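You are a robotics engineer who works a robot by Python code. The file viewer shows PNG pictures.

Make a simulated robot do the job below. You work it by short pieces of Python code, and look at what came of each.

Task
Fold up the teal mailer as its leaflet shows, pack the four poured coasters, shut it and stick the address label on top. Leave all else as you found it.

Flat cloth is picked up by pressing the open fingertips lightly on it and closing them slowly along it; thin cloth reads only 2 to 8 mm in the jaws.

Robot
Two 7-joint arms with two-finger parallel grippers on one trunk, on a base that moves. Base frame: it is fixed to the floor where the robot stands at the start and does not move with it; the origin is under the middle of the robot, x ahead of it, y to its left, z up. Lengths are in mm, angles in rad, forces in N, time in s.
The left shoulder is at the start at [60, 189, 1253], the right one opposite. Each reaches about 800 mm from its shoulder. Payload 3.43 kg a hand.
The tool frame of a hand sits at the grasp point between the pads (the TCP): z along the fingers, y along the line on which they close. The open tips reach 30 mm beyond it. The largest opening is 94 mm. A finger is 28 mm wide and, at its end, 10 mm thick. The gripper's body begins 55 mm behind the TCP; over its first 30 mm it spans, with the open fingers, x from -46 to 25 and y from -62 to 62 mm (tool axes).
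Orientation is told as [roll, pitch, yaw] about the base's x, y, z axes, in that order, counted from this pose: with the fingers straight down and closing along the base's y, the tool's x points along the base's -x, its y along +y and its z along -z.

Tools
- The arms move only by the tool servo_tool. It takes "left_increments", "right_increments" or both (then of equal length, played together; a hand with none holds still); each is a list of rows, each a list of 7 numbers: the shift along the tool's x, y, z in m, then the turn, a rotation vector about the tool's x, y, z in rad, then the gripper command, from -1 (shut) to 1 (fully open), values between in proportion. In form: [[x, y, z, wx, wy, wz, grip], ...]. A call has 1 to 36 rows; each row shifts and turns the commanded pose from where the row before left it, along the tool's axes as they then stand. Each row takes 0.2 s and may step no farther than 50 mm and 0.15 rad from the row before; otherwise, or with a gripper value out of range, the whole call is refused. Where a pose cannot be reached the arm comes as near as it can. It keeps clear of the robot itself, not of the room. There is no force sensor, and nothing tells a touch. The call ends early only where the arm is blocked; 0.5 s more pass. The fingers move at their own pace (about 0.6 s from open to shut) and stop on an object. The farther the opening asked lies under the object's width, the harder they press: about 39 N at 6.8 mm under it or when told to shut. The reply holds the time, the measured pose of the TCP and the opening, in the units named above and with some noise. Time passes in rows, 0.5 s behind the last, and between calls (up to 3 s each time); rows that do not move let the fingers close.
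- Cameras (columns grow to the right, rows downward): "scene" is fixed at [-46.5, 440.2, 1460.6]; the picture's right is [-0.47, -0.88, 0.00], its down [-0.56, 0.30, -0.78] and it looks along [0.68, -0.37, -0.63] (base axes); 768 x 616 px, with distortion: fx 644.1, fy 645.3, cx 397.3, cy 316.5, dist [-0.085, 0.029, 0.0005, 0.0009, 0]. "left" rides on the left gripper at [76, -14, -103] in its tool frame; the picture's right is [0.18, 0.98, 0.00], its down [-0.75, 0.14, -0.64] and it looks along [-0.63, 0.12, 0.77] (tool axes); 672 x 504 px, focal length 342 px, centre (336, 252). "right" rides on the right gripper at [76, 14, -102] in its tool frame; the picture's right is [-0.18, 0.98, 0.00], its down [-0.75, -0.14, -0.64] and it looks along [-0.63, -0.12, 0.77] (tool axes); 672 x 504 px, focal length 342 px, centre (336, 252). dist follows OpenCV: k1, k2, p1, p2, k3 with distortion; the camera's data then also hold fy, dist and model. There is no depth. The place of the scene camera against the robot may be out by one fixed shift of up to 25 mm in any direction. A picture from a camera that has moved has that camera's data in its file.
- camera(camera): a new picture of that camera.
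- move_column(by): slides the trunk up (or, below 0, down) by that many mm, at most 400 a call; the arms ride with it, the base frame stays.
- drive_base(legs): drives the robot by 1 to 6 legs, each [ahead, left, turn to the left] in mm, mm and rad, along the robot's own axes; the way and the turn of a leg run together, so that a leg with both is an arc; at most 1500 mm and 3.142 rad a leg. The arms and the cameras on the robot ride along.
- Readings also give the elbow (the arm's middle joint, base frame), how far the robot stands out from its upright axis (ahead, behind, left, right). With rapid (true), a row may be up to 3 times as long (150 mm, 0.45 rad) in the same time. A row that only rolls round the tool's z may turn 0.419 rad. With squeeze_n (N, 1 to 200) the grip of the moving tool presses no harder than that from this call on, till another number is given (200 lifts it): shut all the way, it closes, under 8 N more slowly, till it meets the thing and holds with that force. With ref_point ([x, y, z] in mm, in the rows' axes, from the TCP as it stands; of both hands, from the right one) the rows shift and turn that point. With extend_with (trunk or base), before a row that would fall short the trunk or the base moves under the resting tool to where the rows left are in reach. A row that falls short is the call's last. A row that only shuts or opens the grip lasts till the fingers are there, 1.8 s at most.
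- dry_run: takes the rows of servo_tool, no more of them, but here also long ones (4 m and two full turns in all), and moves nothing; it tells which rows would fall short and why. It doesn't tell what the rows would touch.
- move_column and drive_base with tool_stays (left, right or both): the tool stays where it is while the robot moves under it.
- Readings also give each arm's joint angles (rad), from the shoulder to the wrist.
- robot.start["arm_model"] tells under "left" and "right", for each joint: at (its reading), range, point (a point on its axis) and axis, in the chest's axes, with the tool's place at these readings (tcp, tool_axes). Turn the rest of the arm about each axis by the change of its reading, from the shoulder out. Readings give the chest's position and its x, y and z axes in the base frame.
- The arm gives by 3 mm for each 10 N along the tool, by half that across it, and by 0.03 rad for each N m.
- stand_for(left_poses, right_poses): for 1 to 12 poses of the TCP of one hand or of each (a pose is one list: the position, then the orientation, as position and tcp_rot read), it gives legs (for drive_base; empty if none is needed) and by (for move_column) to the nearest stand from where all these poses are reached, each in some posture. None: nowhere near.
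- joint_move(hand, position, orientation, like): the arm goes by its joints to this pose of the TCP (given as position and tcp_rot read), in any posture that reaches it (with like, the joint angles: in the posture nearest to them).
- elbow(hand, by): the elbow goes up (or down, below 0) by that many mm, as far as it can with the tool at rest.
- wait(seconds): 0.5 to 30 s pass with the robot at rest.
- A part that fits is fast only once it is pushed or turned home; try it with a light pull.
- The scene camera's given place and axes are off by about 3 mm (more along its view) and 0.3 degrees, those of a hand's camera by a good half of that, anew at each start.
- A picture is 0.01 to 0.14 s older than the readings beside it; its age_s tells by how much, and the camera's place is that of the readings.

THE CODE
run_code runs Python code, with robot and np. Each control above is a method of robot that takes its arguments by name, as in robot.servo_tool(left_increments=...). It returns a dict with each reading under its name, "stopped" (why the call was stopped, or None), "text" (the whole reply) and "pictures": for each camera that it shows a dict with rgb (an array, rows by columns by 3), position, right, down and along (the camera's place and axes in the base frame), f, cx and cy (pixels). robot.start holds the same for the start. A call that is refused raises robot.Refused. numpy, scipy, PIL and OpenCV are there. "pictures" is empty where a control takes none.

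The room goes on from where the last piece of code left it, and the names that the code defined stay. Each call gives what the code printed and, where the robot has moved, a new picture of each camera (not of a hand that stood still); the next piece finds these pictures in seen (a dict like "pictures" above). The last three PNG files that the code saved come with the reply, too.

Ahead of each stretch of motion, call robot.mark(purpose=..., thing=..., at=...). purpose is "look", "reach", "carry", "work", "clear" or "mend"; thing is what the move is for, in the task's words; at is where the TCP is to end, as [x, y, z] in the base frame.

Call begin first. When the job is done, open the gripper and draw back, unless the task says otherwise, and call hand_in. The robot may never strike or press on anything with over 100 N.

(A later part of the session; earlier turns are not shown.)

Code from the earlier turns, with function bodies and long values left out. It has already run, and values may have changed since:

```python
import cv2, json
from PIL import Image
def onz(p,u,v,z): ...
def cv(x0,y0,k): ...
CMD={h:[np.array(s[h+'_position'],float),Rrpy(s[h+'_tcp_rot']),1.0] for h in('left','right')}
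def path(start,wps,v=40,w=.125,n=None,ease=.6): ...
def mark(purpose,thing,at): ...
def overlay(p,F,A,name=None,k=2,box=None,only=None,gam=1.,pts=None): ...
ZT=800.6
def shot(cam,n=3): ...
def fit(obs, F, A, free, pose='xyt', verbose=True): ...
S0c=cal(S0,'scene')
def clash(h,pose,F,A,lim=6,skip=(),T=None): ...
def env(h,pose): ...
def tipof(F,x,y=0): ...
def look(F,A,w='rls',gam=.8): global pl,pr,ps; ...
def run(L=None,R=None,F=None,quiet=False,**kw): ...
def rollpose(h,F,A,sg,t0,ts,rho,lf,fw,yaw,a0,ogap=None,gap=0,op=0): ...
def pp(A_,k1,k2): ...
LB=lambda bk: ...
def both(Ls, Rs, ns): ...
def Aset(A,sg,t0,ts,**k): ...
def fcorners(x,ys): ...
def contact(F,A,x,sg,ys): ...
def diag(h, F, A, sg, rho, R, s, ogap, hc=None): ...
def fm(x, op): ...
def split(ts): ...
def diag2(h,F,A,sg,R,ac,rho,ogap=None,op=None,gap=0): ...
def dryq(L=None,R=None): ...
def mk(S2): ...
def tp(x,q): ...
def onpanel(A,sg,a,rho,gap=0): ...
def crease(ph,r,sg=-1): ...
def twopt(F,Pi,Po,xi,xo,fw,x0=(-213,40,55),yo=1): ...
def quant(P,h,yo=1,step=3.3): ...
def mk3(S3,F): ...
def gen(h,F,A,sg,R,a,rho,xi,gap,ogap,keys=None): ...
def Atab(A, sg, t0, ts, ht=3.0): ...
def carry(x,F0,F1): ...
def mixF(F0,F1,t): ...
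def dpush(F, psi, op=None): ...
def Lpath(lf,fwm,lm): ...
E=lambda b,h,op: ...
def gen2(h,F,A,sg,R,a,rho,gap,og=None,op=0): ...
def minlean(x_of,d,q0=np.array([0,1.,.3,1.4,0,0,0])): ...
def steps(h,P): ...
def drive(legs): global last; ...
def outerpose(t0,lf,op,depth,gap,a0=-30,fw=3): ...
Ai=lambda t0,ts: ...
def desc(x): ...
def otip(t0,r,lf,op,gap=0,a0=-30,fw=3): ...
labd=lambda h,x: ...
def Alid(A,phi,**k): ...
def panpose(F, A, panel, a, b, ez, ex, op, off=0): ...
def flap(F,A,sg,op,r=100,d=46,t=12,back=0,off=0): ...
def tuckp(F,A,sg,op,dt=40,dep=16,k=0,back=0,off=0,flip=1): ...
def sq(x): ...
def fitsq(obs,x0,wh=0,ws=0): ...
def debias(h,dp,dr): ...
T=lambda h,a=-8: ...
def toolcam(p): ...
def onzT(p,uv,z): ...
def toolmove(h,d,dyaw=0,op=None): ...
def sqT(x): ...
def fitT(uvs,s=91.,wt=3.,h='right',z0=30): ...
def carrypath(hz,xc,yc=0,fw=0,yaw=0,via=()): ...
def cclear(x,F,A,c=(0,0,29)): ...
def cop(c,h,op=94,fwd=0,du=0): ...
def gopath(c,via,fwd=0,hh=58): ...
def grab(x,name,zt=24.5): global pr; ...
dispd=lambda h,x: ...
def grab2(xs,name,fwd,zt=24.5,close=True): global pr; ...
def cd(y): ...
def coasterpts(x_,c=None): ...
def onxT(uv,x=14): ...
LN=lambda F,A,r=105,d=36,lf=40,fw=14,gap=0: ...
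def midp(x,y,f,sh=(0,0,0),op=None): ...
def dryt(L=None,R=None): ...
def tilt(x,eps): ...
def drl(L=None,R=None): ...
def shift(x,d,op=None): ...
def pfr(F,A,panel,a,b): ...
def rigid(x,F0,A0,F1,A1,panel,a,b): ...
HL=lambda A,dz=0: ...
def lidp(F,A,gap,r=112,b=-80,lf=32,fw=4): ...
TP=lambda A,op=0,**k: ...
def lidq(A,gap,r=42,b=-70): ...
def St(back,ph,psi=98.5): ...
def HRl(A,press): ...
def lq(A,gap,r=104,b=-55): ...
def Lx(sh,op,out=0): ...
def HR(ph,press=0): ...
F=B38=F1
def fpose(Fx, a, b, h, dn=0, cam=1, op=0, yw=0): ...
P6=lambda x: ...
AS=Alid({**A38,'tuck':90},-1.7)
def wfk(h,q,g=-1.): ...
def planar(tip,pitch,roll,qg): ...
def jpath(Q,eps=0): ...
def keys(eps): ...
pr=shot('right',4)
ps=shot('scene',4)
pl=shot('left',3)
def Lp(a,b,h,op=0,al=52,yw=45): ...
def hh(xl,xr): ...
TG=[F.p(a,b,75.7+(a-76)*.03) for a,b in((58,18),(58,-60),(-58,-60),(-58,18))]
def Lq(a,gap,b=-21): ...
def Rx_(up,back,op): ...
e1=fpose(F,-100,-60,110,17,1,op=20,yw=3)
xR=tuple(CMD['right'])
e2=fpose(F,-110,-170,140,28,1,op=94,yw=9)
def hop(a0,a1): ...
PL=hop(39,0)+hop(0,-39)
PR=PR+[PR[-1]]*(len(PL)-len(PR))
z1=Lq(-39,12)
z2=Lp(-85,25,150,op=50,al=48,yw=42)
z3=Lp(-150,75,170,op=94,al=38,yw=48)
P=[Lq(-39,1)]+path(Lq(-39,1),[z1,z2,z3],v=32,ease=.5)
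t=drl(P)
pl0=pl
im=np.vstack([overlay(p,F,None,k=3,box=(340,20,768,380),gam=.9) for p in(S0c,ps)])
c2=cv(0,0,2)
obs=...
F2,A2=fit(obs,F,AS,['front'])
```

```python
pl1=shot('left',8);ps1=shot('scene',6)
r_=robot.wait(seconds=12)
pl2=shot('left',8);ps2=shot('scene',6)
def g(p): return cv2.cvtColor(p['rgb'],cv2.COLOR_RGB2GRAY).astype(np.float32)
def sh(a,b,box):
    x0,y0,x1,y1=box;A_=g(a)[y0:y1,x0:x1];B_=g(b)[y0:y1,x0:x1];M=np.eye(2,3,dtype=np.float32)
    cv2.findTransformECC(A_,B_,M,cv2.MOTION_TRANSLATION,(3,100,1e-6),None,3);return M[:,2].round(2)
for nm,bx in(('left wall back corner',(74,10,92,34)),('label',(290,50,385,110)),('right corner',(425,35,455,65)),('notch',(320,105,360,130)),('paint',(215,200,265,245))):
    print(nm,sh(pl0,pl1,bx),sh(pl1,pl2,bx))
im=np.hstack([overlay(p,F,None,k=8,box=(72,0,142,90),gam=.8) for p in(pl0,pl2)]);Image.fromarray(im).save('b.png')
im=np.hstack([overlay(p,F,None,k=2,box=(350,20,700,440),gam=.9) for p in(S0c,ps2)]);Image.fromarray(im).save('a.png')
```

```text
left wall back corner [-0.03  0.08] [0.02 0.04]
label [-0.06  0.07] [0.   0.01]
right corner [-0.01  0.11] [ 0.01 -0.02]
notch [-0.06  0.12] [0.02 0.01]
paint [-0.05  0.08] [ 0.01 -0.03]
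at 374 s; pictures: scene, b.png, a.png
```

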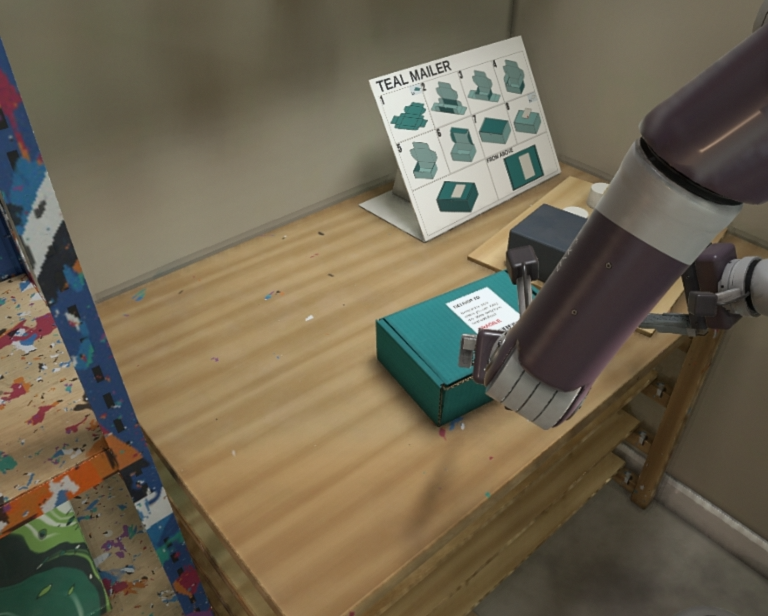

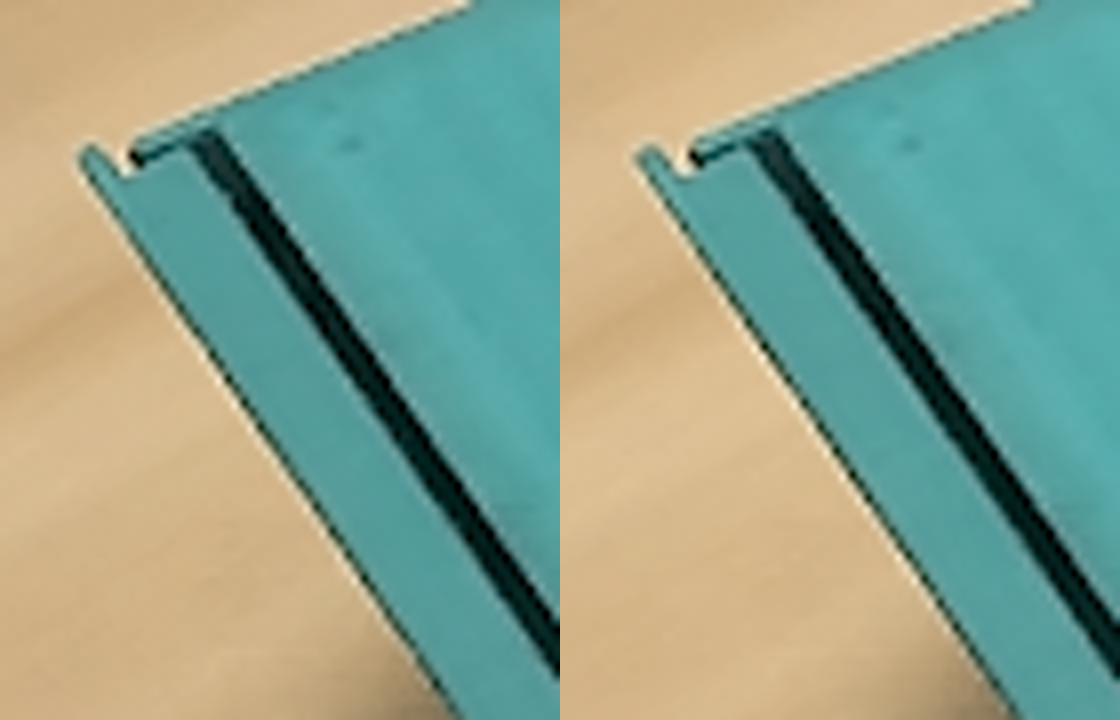

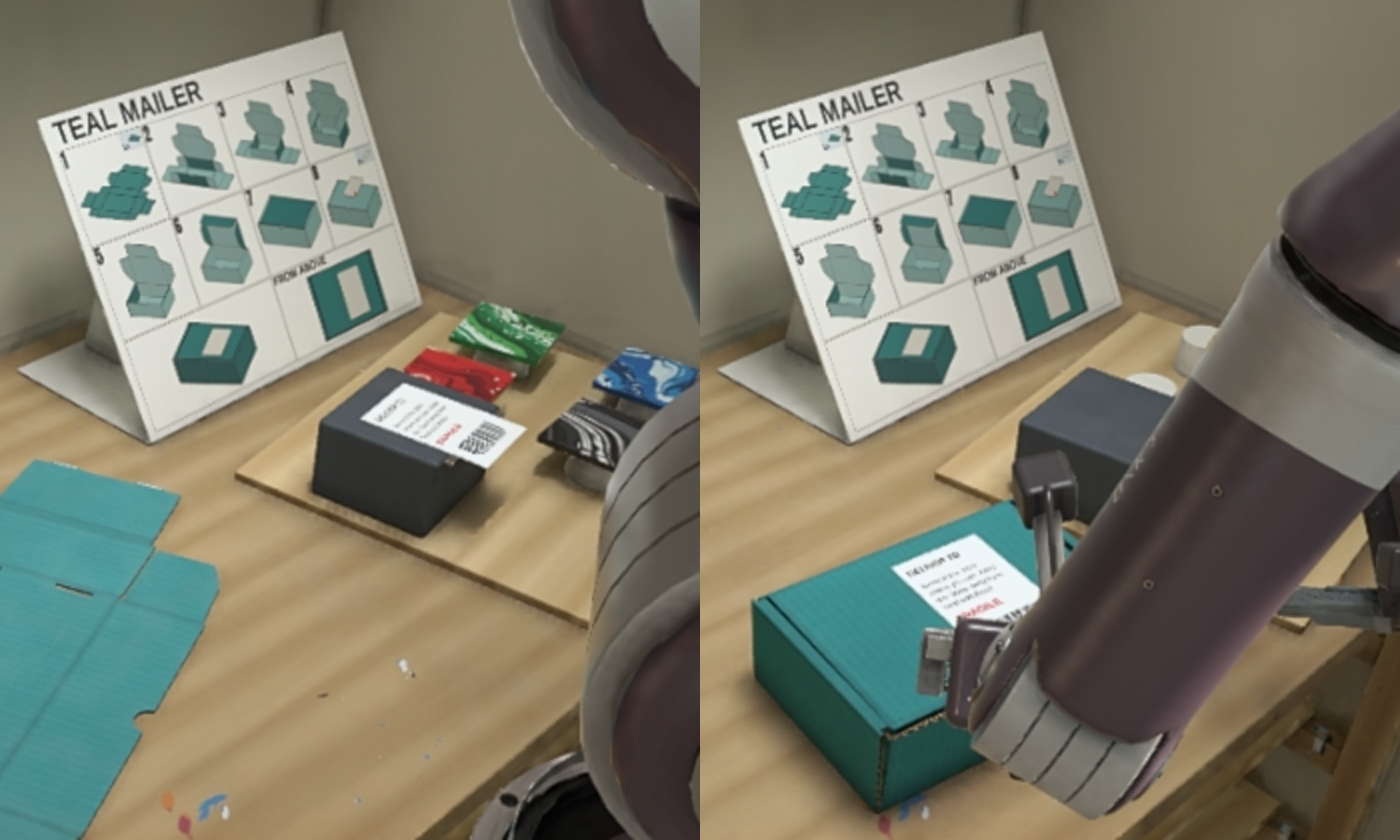

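```python
overlay(ps2,F,None,'a.png',k=5,box=(365,240,605,430),gam=.9,pts=TG)
overlay(ps2,F,AS,'b.png',k=10,box=(365,300,485,430),gam=.6,only=['outL','rollL','lid','front'])
cs=cv(0,0,1)
```

```text
at 374 s; pictures: a.png, b.png
```

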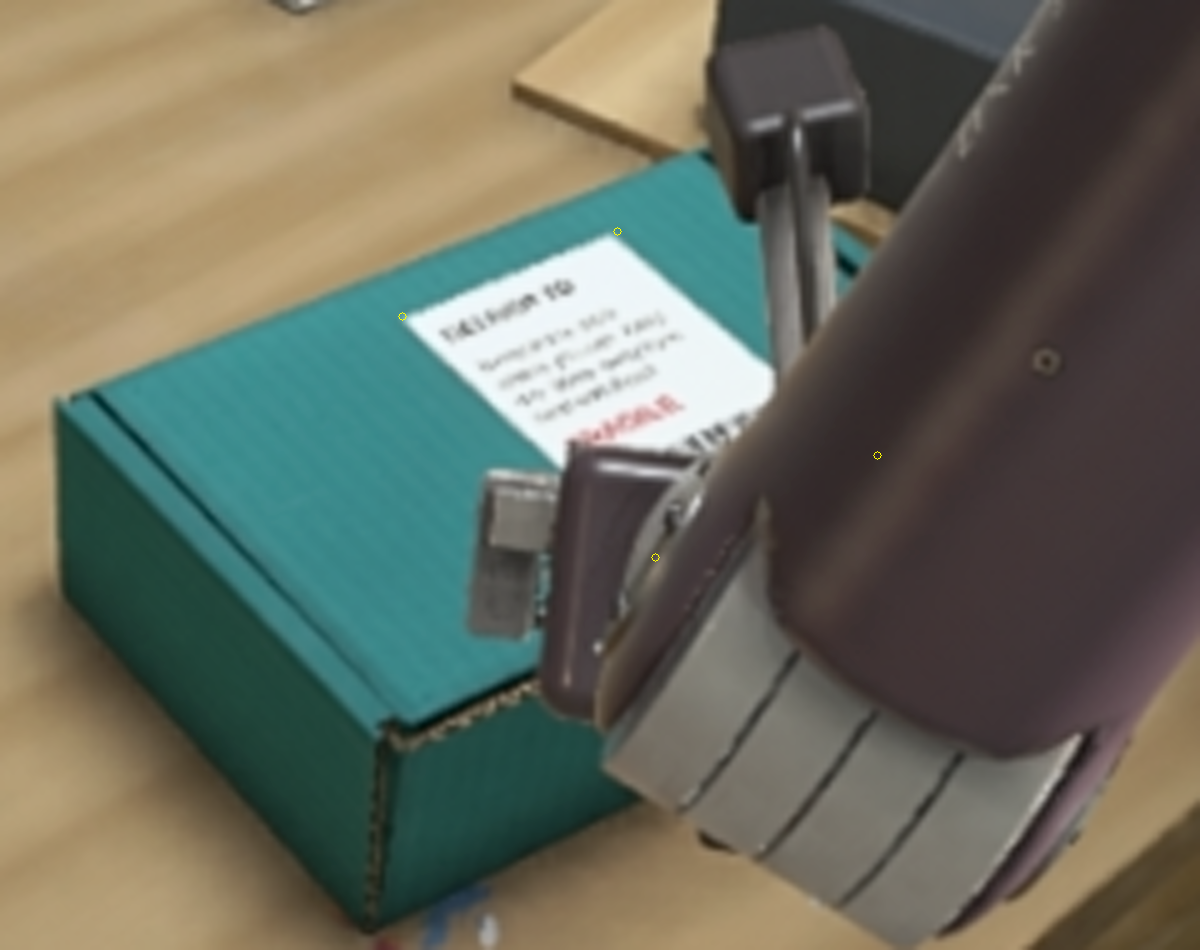

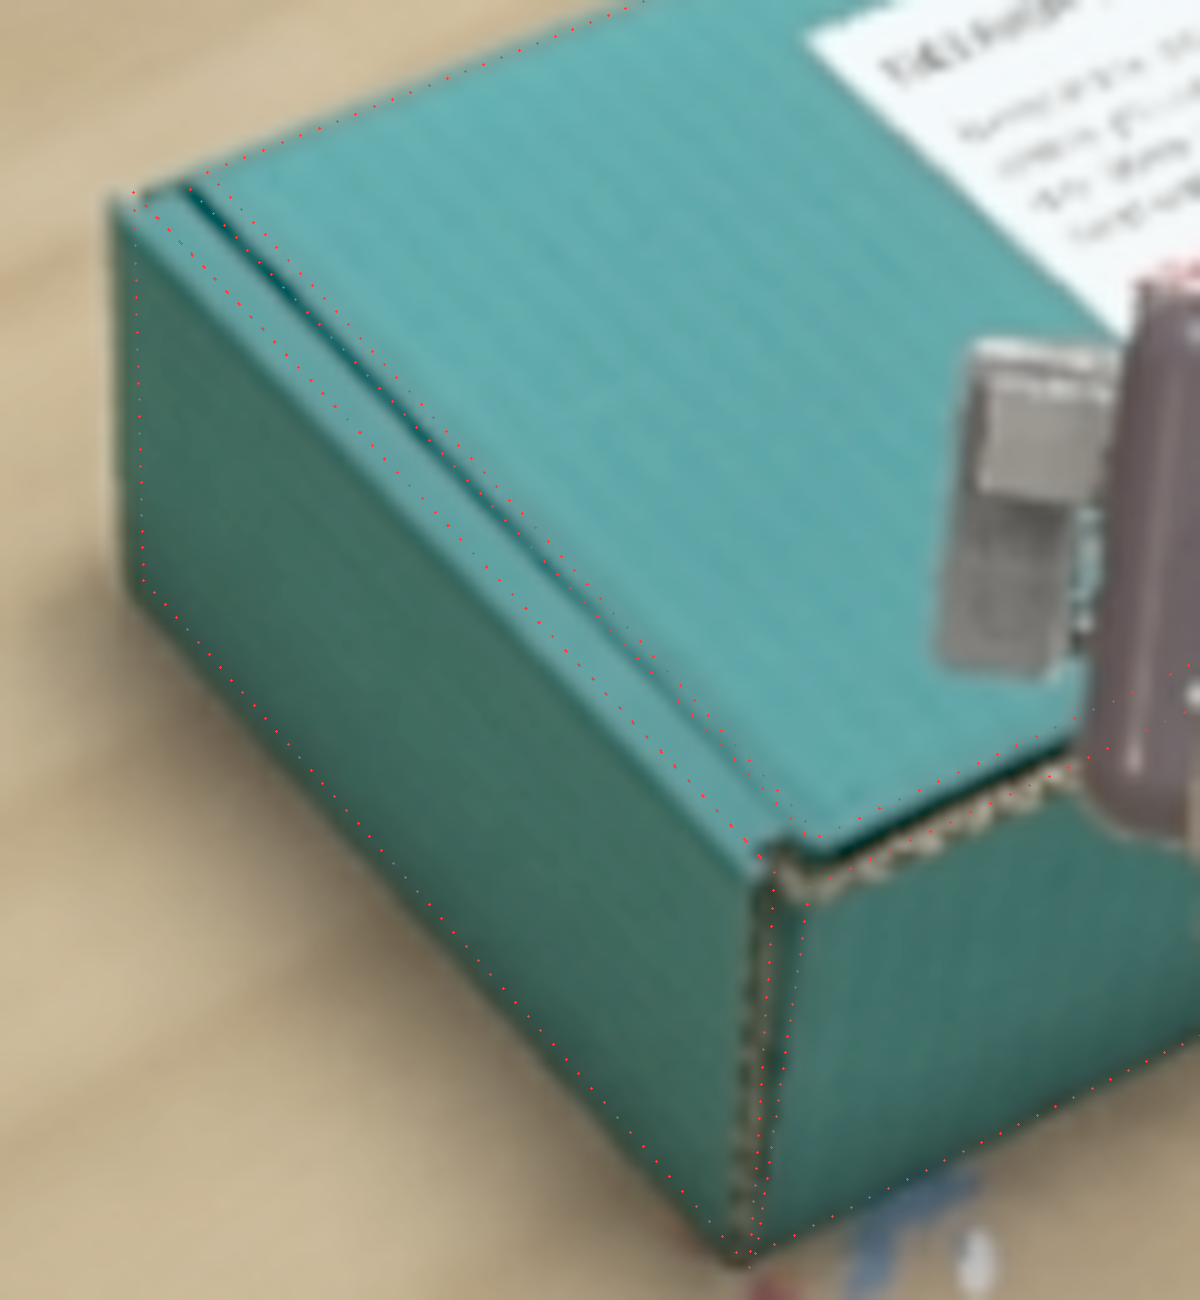

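Request:
hand_in()

```text
Handed in.
```

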